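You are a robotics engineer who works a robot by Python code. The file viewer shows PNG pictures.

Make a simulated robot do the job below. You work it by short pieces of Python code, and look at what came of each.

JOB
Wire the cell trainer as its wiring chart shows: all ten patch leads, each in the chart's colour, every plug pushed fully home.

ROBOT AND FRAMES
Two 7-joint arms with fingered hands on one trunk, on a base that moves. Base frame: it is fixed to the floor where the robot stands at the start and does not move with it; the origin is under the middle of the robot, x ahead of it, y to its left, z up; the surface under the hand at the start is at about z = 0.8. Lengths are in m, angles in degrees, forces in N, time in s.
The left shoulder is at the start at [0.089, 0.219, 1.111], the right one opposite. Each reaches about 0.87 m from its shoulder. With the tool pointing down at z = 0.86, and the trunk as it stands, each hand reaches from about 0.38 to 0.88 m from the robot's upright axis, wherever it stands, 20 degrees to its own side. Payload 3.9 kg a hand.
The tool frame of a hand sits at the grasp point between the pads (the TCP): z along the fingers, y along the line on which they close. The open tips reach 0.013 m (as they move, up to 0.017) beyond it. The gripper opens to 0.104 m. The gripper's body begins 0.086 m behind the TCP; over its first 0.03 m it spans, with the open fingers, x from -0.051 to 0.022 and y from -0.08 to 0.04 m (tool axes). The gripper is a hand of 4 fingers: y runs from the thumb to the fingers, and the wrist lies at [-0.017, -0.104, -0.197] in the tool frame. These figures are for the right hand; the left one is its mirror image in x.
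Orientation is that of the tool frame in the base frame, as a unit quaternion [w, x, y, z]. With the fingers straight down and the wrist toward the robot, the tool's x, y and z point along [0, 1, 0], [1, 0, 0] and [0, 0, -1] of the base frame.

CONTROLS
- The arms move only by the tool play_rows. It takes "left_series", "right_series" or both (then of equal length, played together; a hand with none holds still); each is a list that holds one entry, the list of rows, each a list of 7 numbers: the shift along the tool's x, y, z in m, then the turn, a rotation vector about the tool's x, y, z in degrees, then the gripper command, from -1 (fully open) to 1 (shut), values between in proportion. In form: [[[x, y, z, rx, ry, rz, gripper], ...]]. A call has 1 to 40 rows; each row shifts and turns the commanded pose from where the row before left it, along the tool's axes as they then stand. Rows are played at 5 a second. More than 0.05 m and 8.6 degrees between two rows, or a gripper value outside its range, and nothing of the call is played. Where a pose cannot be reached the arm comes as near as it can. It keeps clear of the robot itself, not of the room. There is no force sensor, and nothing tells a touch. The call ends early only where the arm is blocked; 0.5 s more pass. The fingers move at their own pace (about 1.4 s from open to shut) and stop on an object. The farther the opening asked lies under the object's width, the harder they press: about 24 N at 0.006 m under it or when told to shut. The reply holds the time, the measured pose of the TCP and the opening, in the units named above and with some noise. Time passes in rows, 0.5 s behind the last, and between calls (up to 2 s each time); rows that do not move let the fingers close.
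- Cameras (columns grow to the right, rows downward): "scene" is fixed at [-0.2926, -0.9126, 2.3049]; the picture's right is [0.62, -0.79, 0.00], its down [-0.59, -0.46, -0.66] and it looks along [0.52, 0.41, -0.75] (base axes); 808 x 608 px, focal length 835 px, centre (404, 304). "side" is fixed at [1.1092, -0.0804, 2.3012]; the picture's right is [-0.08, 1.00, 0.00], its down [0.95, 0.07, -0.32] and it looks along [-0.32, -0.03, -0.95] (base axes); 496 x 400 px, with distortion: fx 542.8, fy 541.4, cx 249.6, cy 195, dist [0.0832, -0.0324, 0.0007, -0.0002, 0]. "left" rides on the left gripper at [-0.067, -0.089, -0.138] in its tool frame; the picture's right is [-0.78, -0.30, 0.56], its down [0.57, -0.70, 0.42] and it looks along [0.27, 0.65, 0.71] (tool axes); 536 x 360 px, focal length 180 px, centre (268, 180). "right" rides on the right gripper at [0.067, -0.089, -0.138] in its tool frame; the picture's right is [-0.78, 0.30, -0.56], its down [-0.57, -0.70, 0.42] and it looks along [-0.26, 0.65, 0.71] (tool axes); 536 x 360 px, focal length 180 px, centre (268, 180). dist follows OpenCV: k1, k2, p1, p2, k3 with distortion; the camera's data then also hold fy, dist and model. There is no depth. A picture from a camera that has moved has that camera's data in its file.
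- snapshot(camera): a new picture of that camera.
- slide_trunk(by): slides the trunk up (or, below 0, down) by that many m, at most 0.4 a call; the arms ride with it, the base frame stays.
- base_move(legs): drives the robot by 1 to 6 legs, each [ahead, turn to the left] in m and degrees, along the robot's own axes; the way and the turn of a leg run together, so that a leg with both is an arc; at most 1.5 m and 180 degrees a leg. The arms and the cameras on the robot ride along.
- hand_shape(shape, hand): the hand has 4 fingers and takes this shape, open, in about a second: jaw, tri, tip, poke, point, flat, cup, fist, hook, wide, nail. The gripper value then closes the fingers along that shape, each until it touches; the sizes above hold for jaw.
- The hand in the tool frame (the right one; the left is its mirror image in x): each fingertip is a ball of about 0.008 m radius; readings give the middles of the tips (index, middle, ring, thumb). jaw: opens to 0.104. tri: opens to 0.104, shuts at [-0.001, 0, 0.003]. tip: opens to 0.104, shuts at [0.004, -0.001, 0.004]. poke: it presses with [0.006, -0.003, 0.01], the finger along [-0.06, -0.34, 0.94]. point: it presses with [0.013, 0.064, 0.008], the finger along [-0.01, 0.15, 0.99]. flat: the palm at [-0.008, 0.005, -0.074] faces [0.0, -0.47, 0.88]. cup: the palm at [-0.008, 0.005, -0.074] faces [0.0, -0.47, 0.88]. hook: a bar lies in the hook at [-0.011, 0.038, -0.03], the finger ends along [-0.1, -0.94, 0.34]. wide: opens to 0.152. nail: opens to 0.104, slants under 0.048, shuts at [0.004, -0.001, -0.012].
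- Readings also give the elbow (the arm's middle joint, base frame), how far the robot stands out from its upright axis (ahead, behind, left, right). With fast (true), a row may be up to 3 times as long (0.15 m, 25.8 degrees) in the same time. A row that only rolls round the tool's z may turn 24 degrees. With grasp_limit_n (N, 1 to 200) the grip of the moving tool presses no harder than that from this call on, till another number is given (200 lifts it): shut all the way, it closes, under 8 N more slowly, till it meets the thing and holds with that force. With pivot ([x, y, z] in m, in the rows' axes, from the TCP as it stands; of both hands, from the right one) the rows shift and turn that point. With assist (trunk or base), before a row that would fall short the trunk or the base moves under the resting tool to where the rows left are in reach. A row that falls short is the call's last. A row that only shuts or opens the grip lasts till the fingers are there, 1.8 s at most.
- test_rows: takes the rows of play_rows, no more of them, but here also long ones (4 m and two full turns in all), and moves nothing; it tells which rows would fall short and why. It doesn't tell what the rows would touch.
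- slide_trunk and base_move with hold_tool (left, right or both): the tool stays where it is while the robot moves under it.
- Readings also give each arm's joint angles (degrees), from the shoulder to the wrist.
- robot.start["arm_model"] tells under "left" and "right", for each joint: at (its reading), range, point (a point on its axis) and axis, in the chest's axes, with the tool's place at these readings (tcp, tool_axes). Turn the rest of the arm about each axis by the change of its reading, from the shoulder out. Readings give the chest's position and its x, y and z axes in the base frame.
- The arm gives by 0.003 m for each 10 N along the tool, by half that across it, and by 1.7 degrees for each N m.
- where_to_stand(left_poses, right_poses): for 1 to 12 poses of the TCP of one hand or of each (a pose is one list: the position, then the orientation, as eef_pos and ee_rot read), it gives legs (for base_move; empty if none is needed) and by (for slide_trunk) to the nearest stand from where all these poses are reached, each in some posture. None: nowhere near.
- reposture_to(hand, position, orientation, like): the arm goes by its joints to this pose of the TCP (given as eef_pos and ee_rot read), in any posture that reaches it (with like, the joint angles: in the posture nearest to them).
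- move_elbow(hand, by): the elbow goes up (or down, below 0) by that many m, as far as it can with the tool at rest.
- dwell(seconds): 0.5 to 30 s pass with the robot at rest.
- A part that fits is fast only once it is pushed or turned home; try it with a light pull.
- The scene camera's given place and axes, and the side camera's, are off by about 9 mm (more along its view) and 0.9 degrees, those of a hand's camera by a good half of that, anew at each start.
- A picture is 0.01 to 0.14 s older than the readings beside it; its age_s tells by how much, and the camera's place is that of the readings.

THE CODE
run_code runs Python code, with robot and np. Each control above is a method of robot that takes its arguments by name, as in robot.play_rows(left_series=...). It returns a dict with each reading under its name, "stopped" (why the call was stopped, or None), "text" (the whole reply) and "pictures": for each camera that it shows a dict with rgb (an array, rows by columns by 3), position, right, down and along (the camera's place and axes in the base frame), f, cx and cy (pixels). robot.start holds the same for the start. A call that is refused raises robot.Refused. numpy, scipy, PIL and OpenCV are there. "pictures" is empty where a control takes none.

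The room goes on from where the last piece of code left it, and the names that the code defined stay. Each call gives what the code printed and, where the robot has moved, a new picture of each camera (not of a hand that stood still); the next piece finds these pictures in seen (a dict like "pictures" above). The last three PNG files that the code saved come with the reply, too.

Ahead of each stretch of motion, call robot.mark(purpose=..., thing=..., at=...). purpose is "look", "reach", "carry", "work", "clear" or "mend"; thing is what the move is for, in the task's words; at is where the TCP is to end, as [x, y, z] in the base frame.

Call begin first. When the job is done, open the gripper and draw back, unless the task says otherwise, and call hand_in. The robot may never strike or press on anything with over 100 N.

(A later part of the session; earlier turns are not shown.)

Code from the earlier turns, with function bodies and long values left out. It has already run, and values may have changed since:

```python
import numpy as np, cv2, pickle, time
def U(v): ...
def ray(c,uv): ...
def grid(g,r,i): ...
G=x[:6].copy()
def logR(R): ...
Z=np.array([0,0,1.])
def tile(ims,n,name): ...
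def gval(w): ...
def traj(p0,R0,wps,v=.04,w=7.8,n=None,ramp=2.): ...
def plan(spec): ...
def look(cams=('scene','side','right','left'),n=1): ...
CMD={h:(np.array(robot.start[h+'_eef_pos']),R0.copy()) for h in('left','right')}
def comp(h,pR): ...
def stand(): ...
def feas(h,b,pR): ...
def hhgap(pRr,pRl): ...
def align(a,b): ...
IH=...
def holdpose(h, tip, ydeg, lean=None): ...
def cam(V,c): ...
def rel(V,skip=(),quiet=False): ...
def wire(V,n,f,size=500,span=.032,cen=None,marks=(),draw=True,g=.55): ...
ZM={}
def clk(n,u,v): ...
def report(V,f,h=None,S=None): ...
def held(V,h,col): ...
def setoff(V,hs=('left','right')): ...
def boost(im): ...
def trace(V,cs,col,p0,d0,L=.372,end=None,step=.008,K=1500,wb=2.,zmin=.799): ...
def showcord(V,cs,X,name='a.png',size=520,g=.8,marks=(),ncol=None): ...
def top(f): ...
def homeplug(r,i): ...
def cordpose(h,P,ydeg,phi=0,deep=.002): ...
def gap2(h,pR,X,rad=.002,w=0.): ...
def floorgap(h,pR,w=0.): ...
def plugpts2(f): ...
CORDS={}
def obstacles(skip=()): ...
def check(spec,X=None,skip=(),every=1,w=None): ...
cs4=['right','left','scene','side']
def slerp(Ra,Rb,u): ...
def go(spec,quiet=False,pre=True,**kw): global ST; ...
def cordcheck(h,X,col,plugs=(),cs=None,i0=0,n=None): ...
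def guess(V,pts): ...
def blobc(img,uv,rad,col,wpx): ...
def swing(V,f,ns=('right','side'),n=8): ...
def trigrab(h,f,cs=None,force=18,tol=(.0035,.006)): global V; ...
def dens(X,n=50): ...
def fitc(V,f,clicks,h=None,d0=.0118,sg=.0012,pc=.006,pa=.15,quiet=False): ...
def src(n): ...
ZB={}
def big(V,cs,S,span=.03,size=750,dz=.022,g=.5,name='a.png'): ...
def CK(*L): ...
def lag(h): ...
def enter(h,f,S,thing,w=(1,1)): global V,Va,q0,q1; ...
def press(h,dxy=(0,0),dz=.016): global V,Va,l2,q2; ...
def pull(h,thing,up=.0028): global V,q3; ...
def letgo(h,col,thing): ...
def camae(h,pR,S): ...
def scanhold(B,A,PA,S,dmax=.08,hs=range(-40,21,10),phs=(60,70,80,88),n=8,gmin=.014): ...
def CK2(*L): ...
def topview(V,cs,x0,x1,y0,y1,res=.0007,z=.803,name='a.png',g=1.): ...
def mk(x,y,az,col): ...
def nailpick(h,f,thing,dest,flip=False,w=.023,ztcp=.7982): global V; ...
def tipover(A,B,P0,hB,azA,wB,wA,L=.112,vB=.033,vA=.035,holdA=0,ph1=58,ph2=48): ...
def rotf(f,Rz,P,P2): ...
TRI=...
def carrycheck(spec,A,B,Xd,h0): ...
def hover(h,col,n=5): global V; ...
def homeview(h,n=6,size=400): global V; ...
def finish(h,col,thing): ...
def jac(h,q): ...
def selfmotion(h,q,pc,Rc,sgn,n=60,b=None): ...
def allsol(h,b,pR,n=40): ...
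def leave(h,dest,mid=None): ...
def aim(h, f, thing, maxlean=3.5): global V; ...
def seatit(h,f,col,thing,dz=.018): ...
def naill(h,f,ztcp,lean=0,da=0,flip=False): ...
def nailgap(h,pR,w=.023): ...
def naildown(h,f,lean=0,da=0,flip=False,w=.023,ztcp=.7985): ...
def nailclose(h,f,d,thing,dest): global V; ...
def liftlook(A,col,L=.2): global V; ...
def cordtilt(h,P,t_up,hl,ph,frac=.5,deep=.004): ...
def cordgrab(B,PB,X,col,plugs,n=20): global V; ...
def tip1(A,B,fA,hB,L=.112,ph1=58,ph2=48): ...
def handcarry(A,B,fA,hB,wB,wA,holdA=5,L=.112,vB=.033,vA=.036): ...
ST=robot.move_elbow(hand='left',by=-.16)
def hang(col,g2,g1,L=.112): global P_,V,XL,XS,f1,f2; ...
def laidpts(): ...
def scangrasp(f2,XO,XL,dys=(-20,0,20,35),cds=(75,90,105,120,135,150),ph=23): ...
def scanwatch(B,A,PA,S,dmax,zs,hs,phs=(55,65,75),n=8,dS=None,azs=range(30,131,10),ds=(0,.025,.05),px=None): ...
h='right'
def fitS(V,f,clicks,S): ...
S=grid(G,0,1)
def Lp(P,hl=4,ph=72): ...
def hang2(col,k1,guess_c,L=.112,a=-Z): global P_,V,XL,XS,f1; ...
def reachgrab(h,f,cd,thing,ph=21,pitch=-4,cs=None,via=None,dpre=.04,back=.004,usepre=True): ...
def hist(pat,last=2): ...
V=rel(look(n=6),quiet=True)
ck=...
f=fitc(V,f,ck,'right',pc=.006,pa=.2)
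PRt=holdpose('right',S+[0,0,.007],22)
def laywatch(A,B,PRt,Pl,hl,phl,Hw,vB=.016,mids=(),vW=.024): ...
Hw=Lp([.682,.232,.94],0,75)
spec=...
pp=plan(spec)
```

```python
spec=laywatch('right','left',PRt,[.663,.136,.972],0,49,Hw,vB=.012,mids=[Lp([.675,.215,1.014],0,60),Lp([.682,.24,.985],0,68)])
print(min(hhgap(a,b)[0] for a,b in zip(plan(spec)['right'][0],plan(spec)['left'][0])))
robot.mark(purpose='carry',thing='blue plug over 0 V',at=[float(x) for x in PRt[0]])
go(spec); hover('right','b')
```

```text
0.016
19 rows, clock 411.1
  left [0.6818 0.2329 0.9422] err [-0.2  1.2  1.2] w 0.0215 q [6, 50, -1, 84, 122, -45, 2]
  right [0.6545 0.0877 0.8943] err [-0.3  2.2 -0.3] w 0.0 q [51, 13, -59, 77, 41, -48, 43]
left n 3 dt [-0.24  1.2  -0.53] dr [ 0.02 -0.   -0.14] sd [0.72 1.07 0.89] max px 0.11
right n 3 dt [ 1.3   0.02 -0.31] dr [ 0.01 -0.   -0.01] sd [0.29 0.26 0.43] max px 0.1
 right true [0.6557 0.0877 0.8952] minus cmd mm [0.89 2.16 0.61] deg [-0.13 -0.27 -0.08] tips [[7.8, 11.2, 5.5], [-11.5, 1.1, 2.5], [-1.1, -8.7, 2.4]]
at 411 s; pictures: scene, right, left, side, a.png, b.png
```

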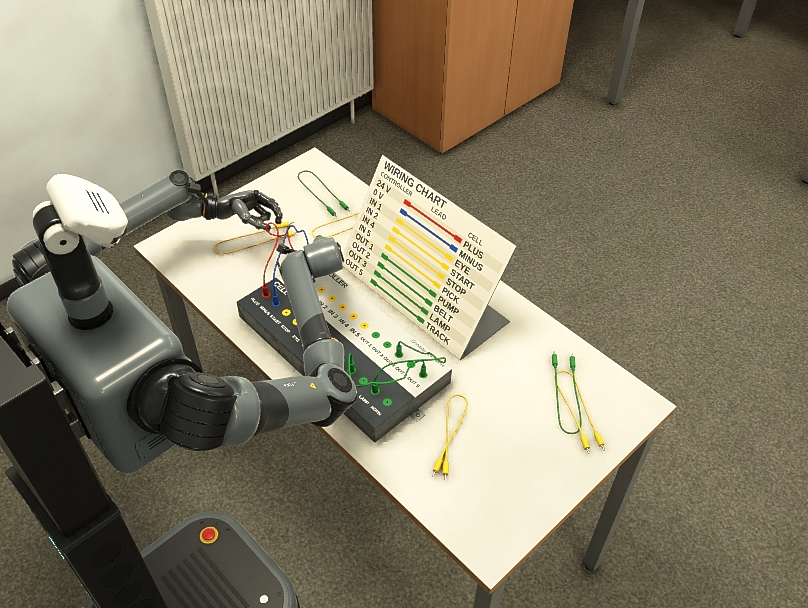

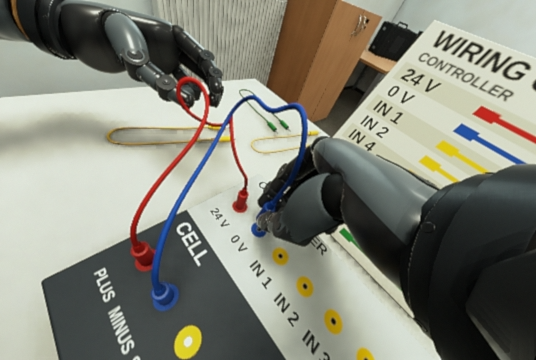

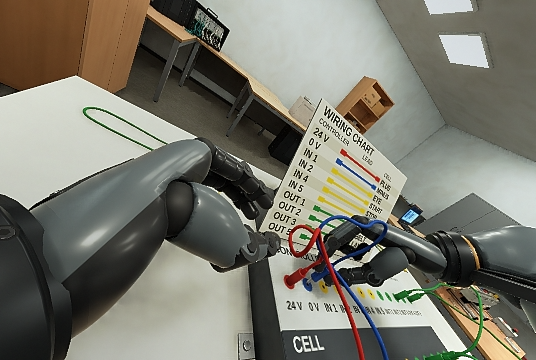

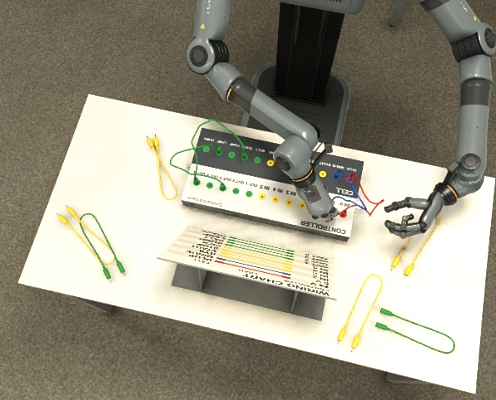

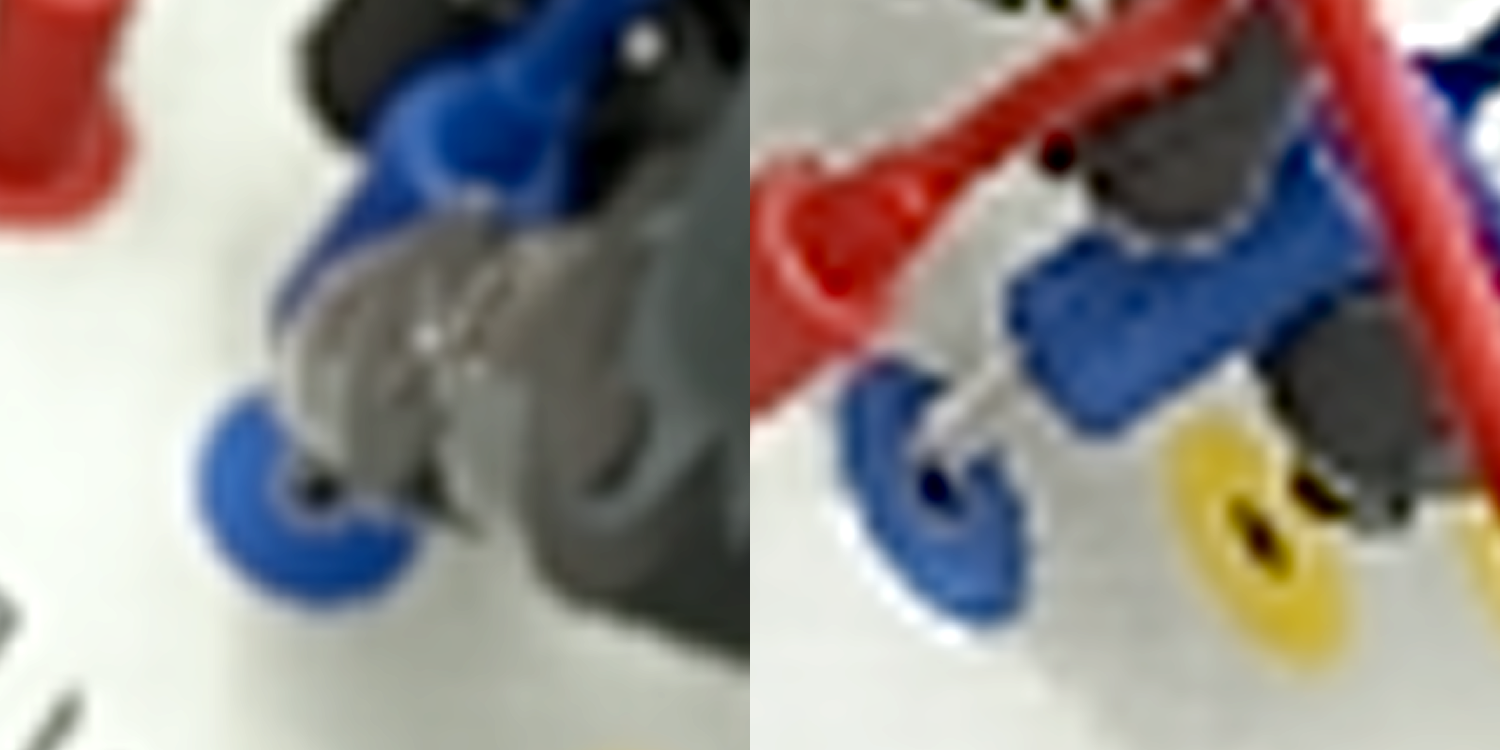

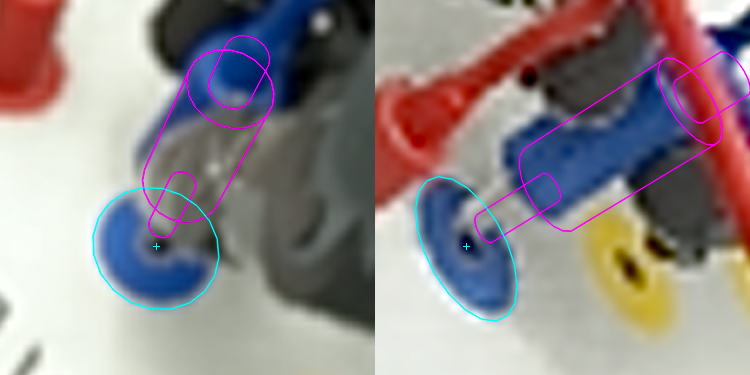

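```python
ck=CK(('right','rear',492,135,.5),('right','edge',345,210,.5),('right','edge',285,290,.5),('right','edge',575,150,.9),
      ('left','tip',935,448,.6),('left','axis',985,400,.5),('left','fring',1007,300,.5),('left','fring',1040,380,.6),('left','fring',1095,435,.5),('left','edge',1060,255,.6),('left','edge',1200,378,.5),('left','edge',1300,312,.7),('left','ring',1315,150,.7),('left','ring',1360,235,.8))
f=fitc(V,held(V,h,'b'),ck,None,pc=.006,pa=.2); report(V,f,h,S)
tile([boost(wire(V,n_,f,600,.027,cen=S+[0,0,.02],g=.5,marks=[S])) for n_ in('right','left')],2,'b.png')
```

```text
residuals [('r', 'rear', [-0.3, 0.3]), ('r', 'edge', [-0.4]), ('r', 'edge', [0.2]), ('r', 'edge', [-0.8]), ('l', 'tip', [0.1, -0.1]), ('l', 'axis', [-0.4]), ('l', 'fring', [0.1]), ('l', 'fring', [0.0]), ('l', 'fring', [0.2]), ('l', 'edge', [-0.5]), ('l', 'edge', [0.1]), ('l', 'edge', [0.3]), ('l', 'ring', [-0.2]), ('l', 'ring', [0.8])]
c [0.6589 0.0915 0.8853] lean(deg x,y) [-3.9  3.3] sd [0.53 0.66 0.52] rms 0.50
   tip-socket mm [1.46 4.1  5.17]
   in hand c [-1.4  3.9 10.4] a [-0.28  -0.091  0.956] tips along [-7.9 -4.4 -6.5] dist [ 9.9 12.4 13.4]
at 411 s; pictures: b.png
```

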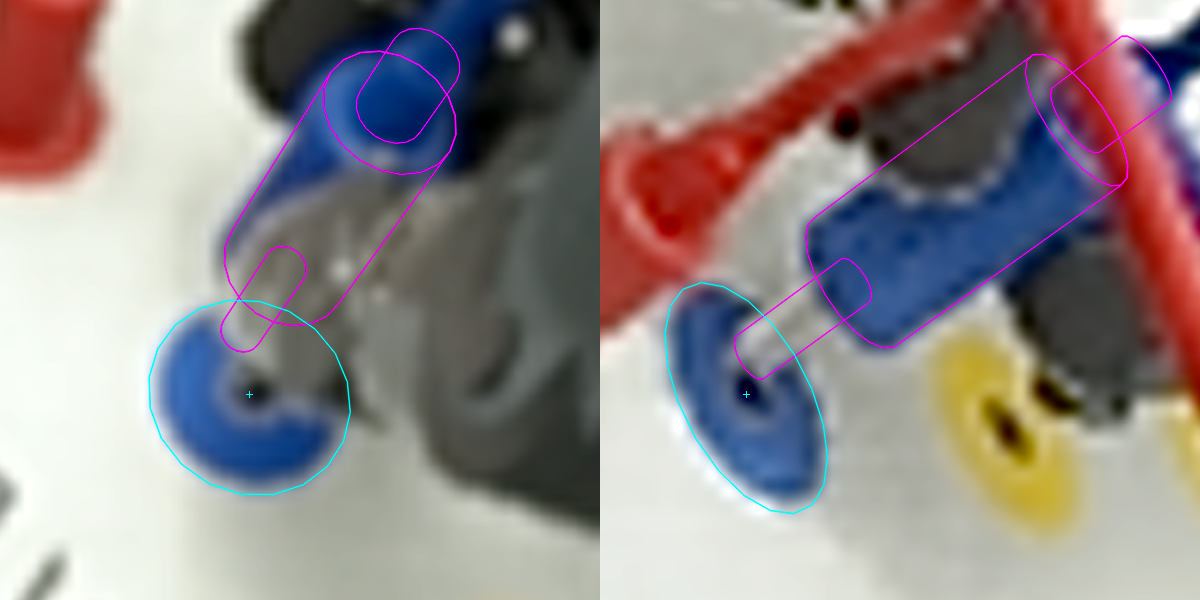

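```python
PRt=holdpose('right',S+[0,0,.003],22)
go({h:dict(wps=[comp(h,PRt)],n=3)},quiet=True); hover('right','b')
```

```text
left n 3 dt [ 0.45  2.12 -0.11] dr [-0.   -0.   -0.01] sd [0.47 1.39 0.93] max px 0.83
right n 4 dt [-0.04 -0.    1.05] dr [ 0.   -0.   -0.01] sd [0.21 0.21 0.22] max px 0.04
 right true [0.6509 0.084  0.8938] minus cmd mm [0.04 0.52 1.31] deg [ 0.11 -0.24  0.08] tips [[7.8, 11.2, 5.5], [-11.5, 1.1, 2.5], [-1.1, -8.7, 2.4]]
at 412 s; pictures: scene, right, side, a.png, b.png
```

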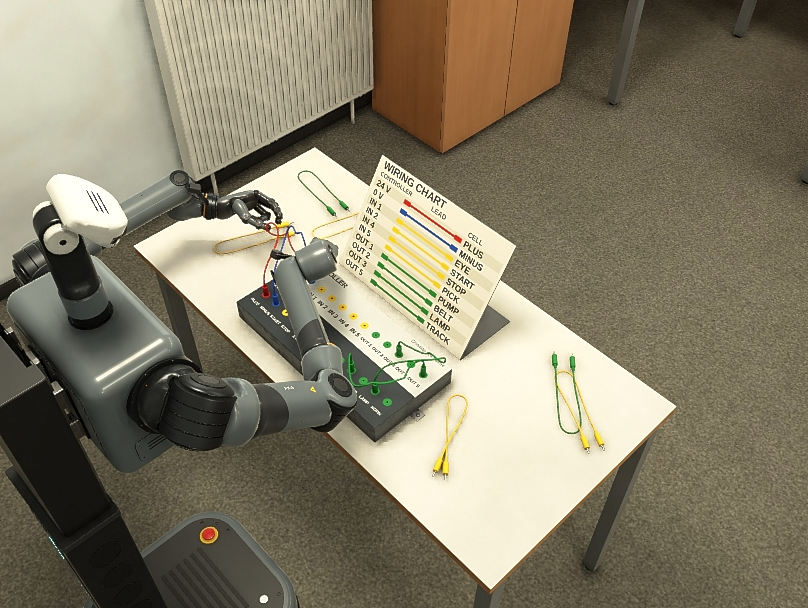

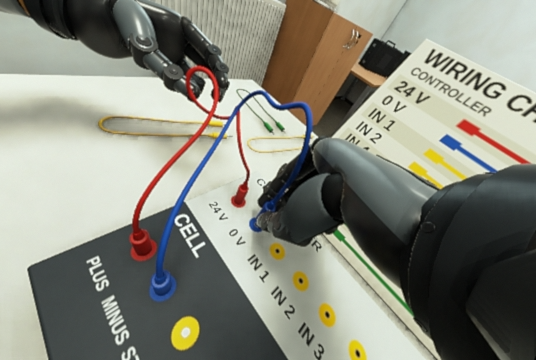

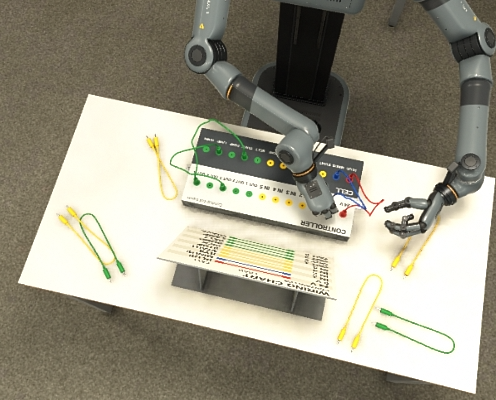

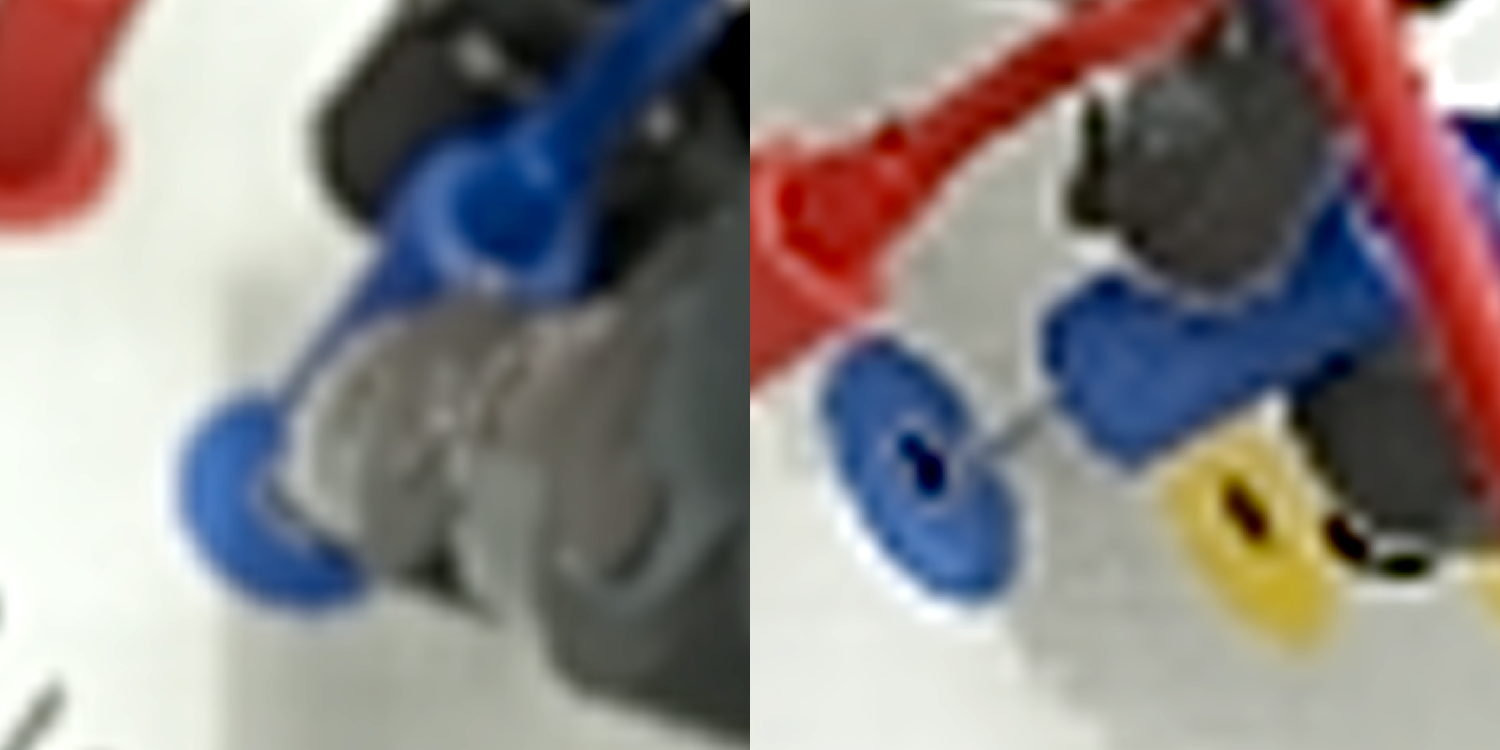

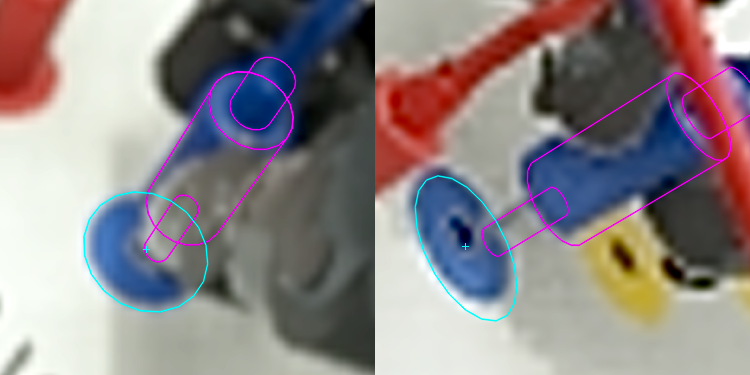

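```python
def relS(V,n,u,v,S_=None):
    S_=S if S_ is None else S_
    for k in ZB: ZM[k]=ZB[k].copy()
    uv=clk(n,u%750,v); c=dict(cam(V,n)); d0=ray(c,uv); d1=U(S_-c['t']); Q=align(U(d0),d1); c['R']=Q@c['R']; V[n]['cc']=c; print(n,'turned by deg',np.degrees(np.linalg.norm(logR(Q))).round(2))
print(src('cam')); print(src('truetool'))
relS(V,'left',922,464)
ck=CK(('right','rear',505,215,.5),('right','edge',360,275,.5),('right','edge',295,365,.5),('right','edge',588,240,.9),
      ('left','tip',968,452,.7),('left','axis',1025,420,.7),('left','fring',1042,330,.5),('left','fring',1075,415,.6),('left','fring',1130,467,.5),('left','edge',1095,280,.6),('left','edge',1230,415,.5),('left','edge',1330,355,.7),('left','ring',1355,205,.7),('left','ring',1400,285,.8))
f=fitc(V,held(V,h,'b'),ck,None,pc=.002,pa=.06); report(V,f,h,S)
tile([boost(wire(V,n_,f,600,.027,cen=S+[0,0,.02],g=.5,marks=[S])) for n_ in('right','left')],2,'b.png')
```

```text
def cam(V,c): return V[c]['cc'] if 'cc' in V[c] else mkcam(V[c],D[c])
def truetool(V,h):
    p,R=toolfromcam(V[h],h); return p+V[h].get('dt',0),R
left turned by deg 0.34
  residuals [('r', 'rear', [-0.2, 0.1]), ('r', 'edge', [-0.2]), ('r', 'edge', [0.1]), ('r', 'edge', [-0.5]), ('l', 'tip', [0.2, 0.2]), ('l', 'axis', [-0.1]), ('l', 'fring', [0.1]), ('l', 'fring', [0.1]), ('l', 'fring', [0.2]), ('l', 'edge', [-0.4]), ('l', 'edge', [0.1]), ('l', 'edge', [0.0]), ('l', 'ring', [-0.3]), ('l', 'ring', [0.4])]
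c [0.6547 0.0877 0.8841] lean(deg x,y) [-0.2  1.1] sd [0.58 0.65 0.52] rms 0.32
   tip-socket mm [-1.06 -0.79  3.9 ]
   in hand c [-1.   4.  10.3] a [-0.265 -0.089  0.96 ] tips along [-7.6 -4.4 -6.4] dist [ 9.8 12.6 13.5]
at 412 s; pictures: b.png
```

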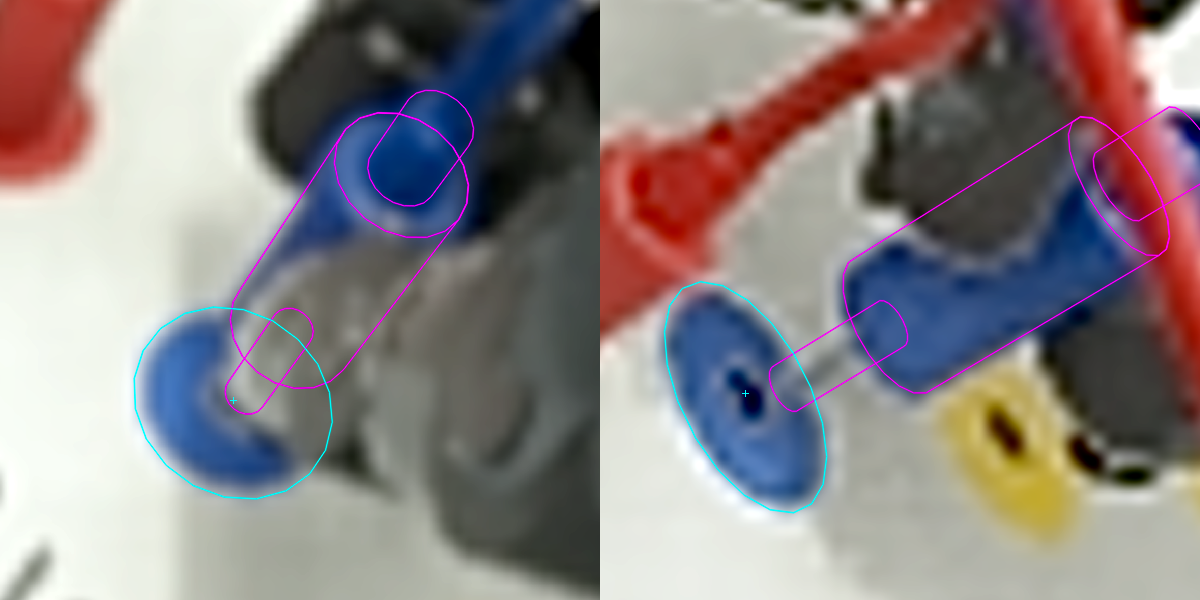

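```python
lg=aim(h,f,'blue plug into 0 V')
```

```text
moved [ 2.   1.5 -7.7] lag [0.9 0.7 0.2]
[[7.8, 11.2, 5.5], [-11.5, 1.1, 2.5], [-1.1, -8.7, 2.4]]
at 413 s; pictures: scene, right, side, a.png
```

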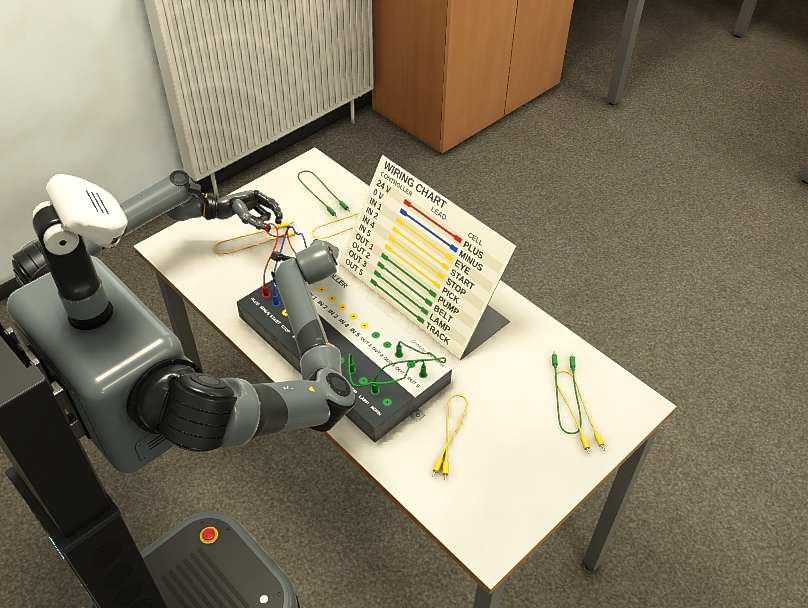

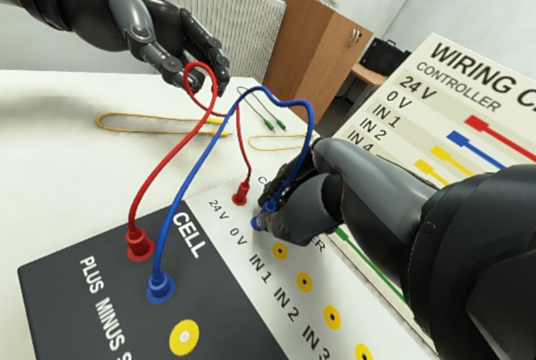

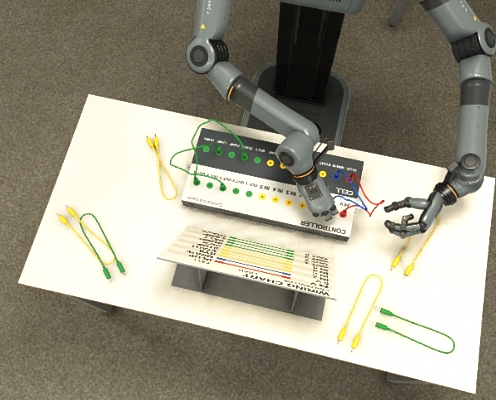

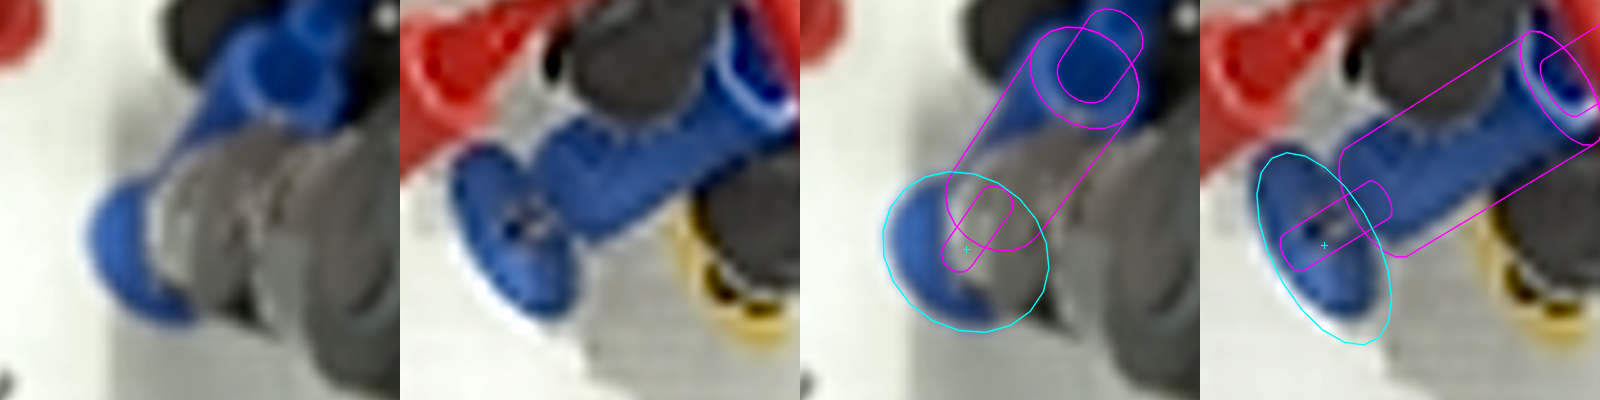

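```python
ok=seatit(h,f,'b','blue plug in 0 V',dz=.0175)
```

```text
pressed: moved [ -0.7   0.2 -10.2] tcp z 0.8759 true-cmd [0.4 0.9 8.7] tips [[8.0, 11.7, 4.8], [-10.7, 1.2, 3.2], [-0.1, -8.1, 1.6]]
stop - expected mm -0.6
pull: rose [ 0.2 -0.2  1. ] true-cmd-off [ 0.5  0.1 -1.8]
at 418 s; pictures: scene, right, side, a.png
```

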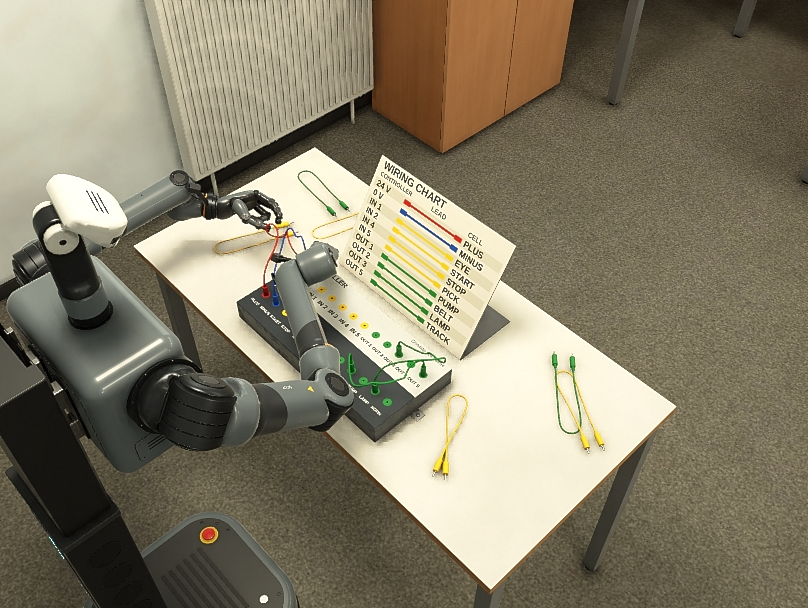

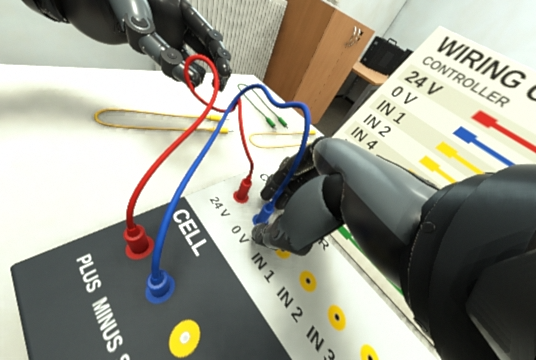

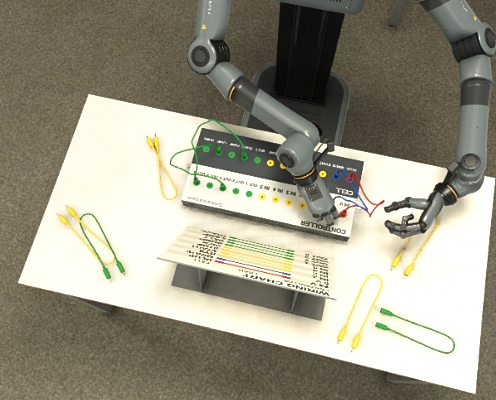

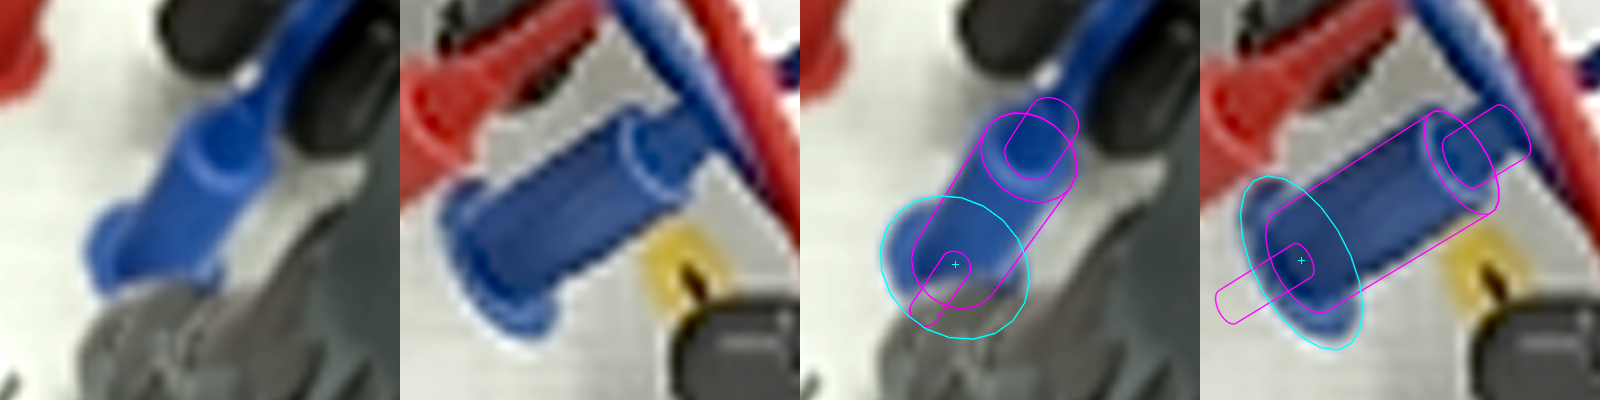

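```python
V=rel(look(n=3),quiet=True); setoff(V)
def traceloop(col,kC,kc,cs=None,show=True):
    a,b=homeplug(0,kC),homeplug(1,kc)
    X=trace(V,cs or cs4,col,top(b),Z,L=.36,end=top(a),plugs=[a,b],K=1200); CORDS['%d-%d'%(kC,kc)]=X; print(X[::4].round(3).tolist())
    if show: showcord(V,cs4,X,size=380)
    return X
traceloop('r',0,0,show=False); X=traceloop('b',1,1)
IH['right']=TRI['right']
def stub(k,hh=.02): return np.r_[[top(homeplug(*k))+Z*z for z in np.arange(.004,hh,.004)]]
for a_in in ((-.19,-.13,.973),(-.35,-.08,.93),(-.05,-.13,.99)):
    IH['right']=(TRI['right'][0],U(a_in)); print(a_in)
    for hdg in (-30,-15,0,15,30,45,60,75,90,105):
        q=holdpose('right',grid(G,1,3)-Z*.0135,hdg); s=''
        for k in((1,2),(1,4)):
            P=plugpts2(homeplug(*k)); s+=' | %s shut %4.1f open %4.1f stub %4.1f'%(k,gap2('right',q,P,.006,.004)[0],gap2('right',q,P,.006,.022)[0],gap2('right',q,stub(k),.002,.022)[0])
        print('  ',hdg,s,feas('right',stand(),q) is not None)
IH['right']=TRI['right']
```

```text
left no sockets
[[0.558, 0.142, 0.888], [0.568, 0.148, 0.917], [0.594, 0.156, 0.933], [0.624, 0.165, 0.941], [0.65, 0.18, 0.95], [0.661, 0.202, 0.966], [0.646, 0.214, 0.95], [0.662, 0.197, 0.929], [0.685, 0.184, 0.935], [0.667, 0.164, 0.945], [0.657, 0.142, 0.925], [0.662, 0.127, 0.898]]
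[[0.552, 0.105, 0.888], [0.561, 0.112, 0.917], [0.584, 0.127, 0.933], [0.611, 0.142, 0.935], [0.638, 0.159, 0.934], [0.665, 0.174, 0.941], [0.677, 0.163, 0.966], [0.664, 0.135, 0.971], [0.658, 0.107, 0.983], [0.649, 0.092, 0.96], [0.652, 0.089, 0.928], [0.658, 0.09, 0.897]]
(-0.19, -0.13, 0.973)
   -30  | (1, 2) shut 20.5 open 21.3 stub 30.8 | (1, 4) shut  0.3 open  0.3 stub -5.9 True
   -15  | (1, 2) shut 18.1 open 22.7 stub 30.7 | (1, 4) shut  1.8 open  1.8 stub -8.2 True
   0  | (1, 2) shut 15.4 open 17.6 stub 25.0 | (1, 4) shut  4.1 open  4.1 stub -9.9 True
   15  | (1, 2) shut 12.9 open 12.7 stub 19.2 | (1, 4) shut  7.3 open  7.3 stub  0.0 True
   30  | (1, 2) shut  8.7 open  7.7 stub 12.0 | (1, 4) shut 13.6 open 13.6 stub  9.1 True
   45  | (1, 2) shut  4.7 open  2.3 stub  5.2 | (1, 4) shut  5.4 open  7.0 stub 11.0 True
   60  | (1, 2) shut  2.8 open -2.2 stub -2.1 | (1, 4) shut -3.5 open -2.6 stub  1.2 True
   75  | (1, 2) shut  3.9 open -1.9 stub -5.6 | (1, 4) shut -11.0 open -12.0 stub -7.5 True
   90  | (1, 2) shut  2.4 open -2.6 stub -3.0 | (1, 4) shut -9.1 open -10.4 stub -5.3 True
   105  | (1, 2) shut -0.8 open -6.1 stub -9.7 | (1, 4) shut -1.2 open -0.8 stub  4.1 True
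(-0.35, -0.08, 0.93)
   -30  | (1, 2) shut 21.2 open 21.9 stub 31.8 | (1, 4) shut -2.9 open -2.9 stub -3.3 True
   -15  | (1, 2) shut 19.1 open 23.5 stub 31.6 | (1, 4) shut -2.8 open -2.8 stub -3.7 True
   0  | (1, 2) shut 16.4 open 18.5 stub 27.1 | (1, 4) shut -0.6 open -0.6 stub -3.9 True
   15  | (1, 2) shut 14.3 open 13.5 stub 21.4 | (1, 4) shut  5.4 open  5.4 stub  4.3 True
   30  | (1, 2) shut 11.5 open  9.1 stub 15.7 | (1, 4) shut  9.9 open 12.8 stub 13.7 True
   45  | (1, 2) shut  7.1 open  4.5 stub  8.5 | (1, 4) shut  1.2 open  3.3 stub  4.5 True
   60  | (1, 2) shut  3.6 open -0.8 stub  2.0 | (1, 4) shut -6.9 open -6.3 stub -3.8 True
   75  | (1, 2) shut  2.6 open -3.4 stub -4.9 | (1, 4) shut -10.2 open -15.6 stub -9.9 True
   90  | (1, 2) shut  1.5 open -2.2 stub -6.5 | (1, 4) shut -5.6 open -7.7 stub -2.0 True
   105  | (1, 2) shut -4.8 open -8.2 stub -8.8 | (1, 4) shut  2.2 open  2.1 stub  7.9 True
(-0.05, -0.13, 0.99)
   -30  | (1, 2) shut 18.8 open 20.7 stub 29.3 | (1, 4) shut  4.7 open  4.7 stub -7.2 True
   -15  | (1, 2) shut 17.6 open 22.3 stub 29.9 | (1, 4) shut  7.1 open  7.1 stub -6.0 True
   0  | (1, 2) shut 14.7 open 17.1 stub 24.0 | (1, 4) shut  9.5 open  9.5 stub -4.5 True
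   15  | (1, 2) shut 10.9 open 12.0 stub 16.7 | (1, 4) shut 11.3 open 11.3 stub  0.3 True
   30  | (1, 2) shut  5.7 open  5.8 stub  9.3 | (1, 4) shut 15.7 open 15.7 stub  8.3 True
   45  | (1, 2) shut  2.1 open -0.7 stub  1.3 | (1, 4) shut  8.3 open  9.3 stub 14.6 True
   60  | (1, 2) shut  1.5 open -4.2 stub -5.8 | (1, 4) shut  0.1 open  0.2 stub  4.8 True
   75  | (1, 2) shut  3.9 open -1.6 stub -4.2 | (1, 4) shut -8.5 open -9.4 stub -4.7 True
   90  | (1, 2) shut  2.5 open -3.0 stub -6.4 | (1, 4) shut -11.6 open -12.6 stub -7.7 True
   105  | (1, 2) shut  1.2 open -4.2 stub -4.9 | (1, 4) shut -4.5 open -3.5 stub  0.6 True
at 418 s; pictures: a.png
```

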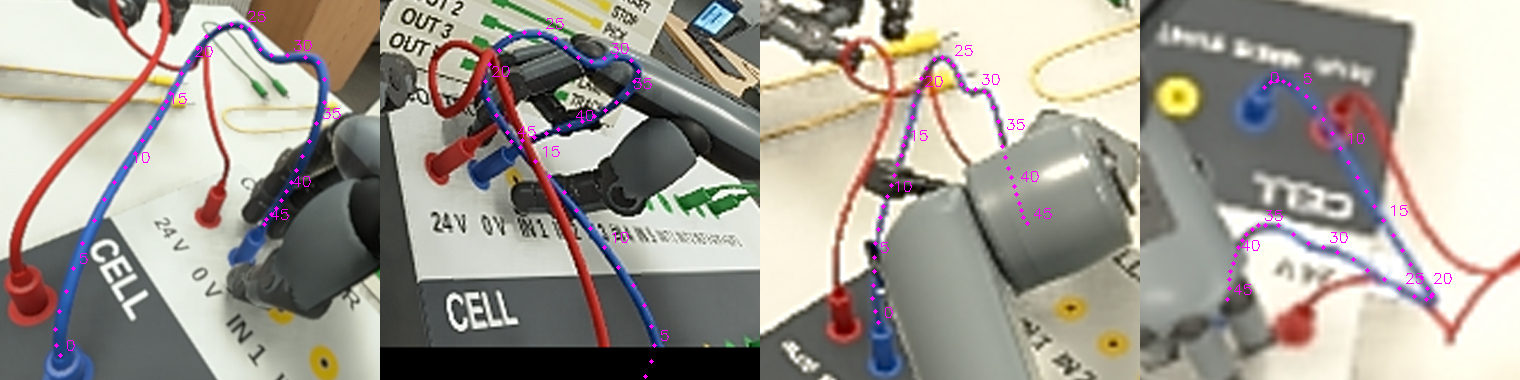

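```python
V=rel(look(n=8),quiet=True)
topview(V,['scene','side'],.40,.95,-.75,-.25,res=.0007,name='a.png',g=1.1)
topview(V,['scene','side'],.50,1.15,.05,.55,res=.0007,name='b.png',g=1.1)
print(ST['base position'] if 'base position' in ST else [k for k in ST if k!='pictures'])
print(ST['text'][:3000])
```

```text
['stopped', 'text', 'clock', 'left_eef_pos', 'left_ee_rot', 'left_width', 'left_shape', 'left_fingertips', 'left_joint angles', 'left_elbow', 'right_eef_pos', 'right_ee_rot', 'right_width', 'right_shape', 'right_fingertips', 'right_joint angles', 'right_elbow', "right joints allow a turn about the tool's z of", 'trunk travel left (down, up)', 'robot x, y, heading', 'stands out', 'chest position', 'chest axes']
clock: 418.3
left_eef_pos: [0.6825, 0.2319, 0.941]
left_ee_rot: [0.441, 0.556, 0.568, -0.417]
left_width: 0.0215
left_shape: tri
left_fingertips: [[-0.0075, 0.0184, 0.0039], [0.0105, 0.0186, 0.0042], [0.0296, -0.0072, -0.0536], [-0.0003, -0.0201, 0.0035]]
left_joint angles: [5.9, 49.5, -1.5, 83.7, 122.4, -45.0, 2.5]
left_elbow: [0.2263, 0.4176, 1.0496]
right_eef_pos: [0.6528, 0.0866, 0.8797]
right_ee_rot: [-0.094, 0.545, 0.825, 0.115]
right_width: 0.0258
right_shape: tri
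right_fingertips: [[0.0095, 0.0216, 0.0043], [-0.0106, 0.0214, 0.0036], [-0.03, -0.0077, -0.054], [-0.0003, -0.0217, 0.0037]]
right_joint angles: [49.1, 12.4, -60.9, 77.4, 33.3, -47.1, 45.5]
right_elbow: [0.3116, -0.2661, 1.0591]
right joints allow a turn about the tool's z of: [70.0, -70.0]
trunk travel left (down, up): [-0.686, 0.254]
robot x, y, heading: [0.0385, 0.0021, -8.2]
stands out: [0.661, 0.238, 0.551, 0.3]
chest position: [0.0374, 0.0025, 1.2344]
chest axes: [[0.9894, -0.145, -0.0002], [0.145, 0.9894, -0.0002], [0.0002, 0.0001, 1.0]]
at 418 s; pictures: a.png, b.png
```

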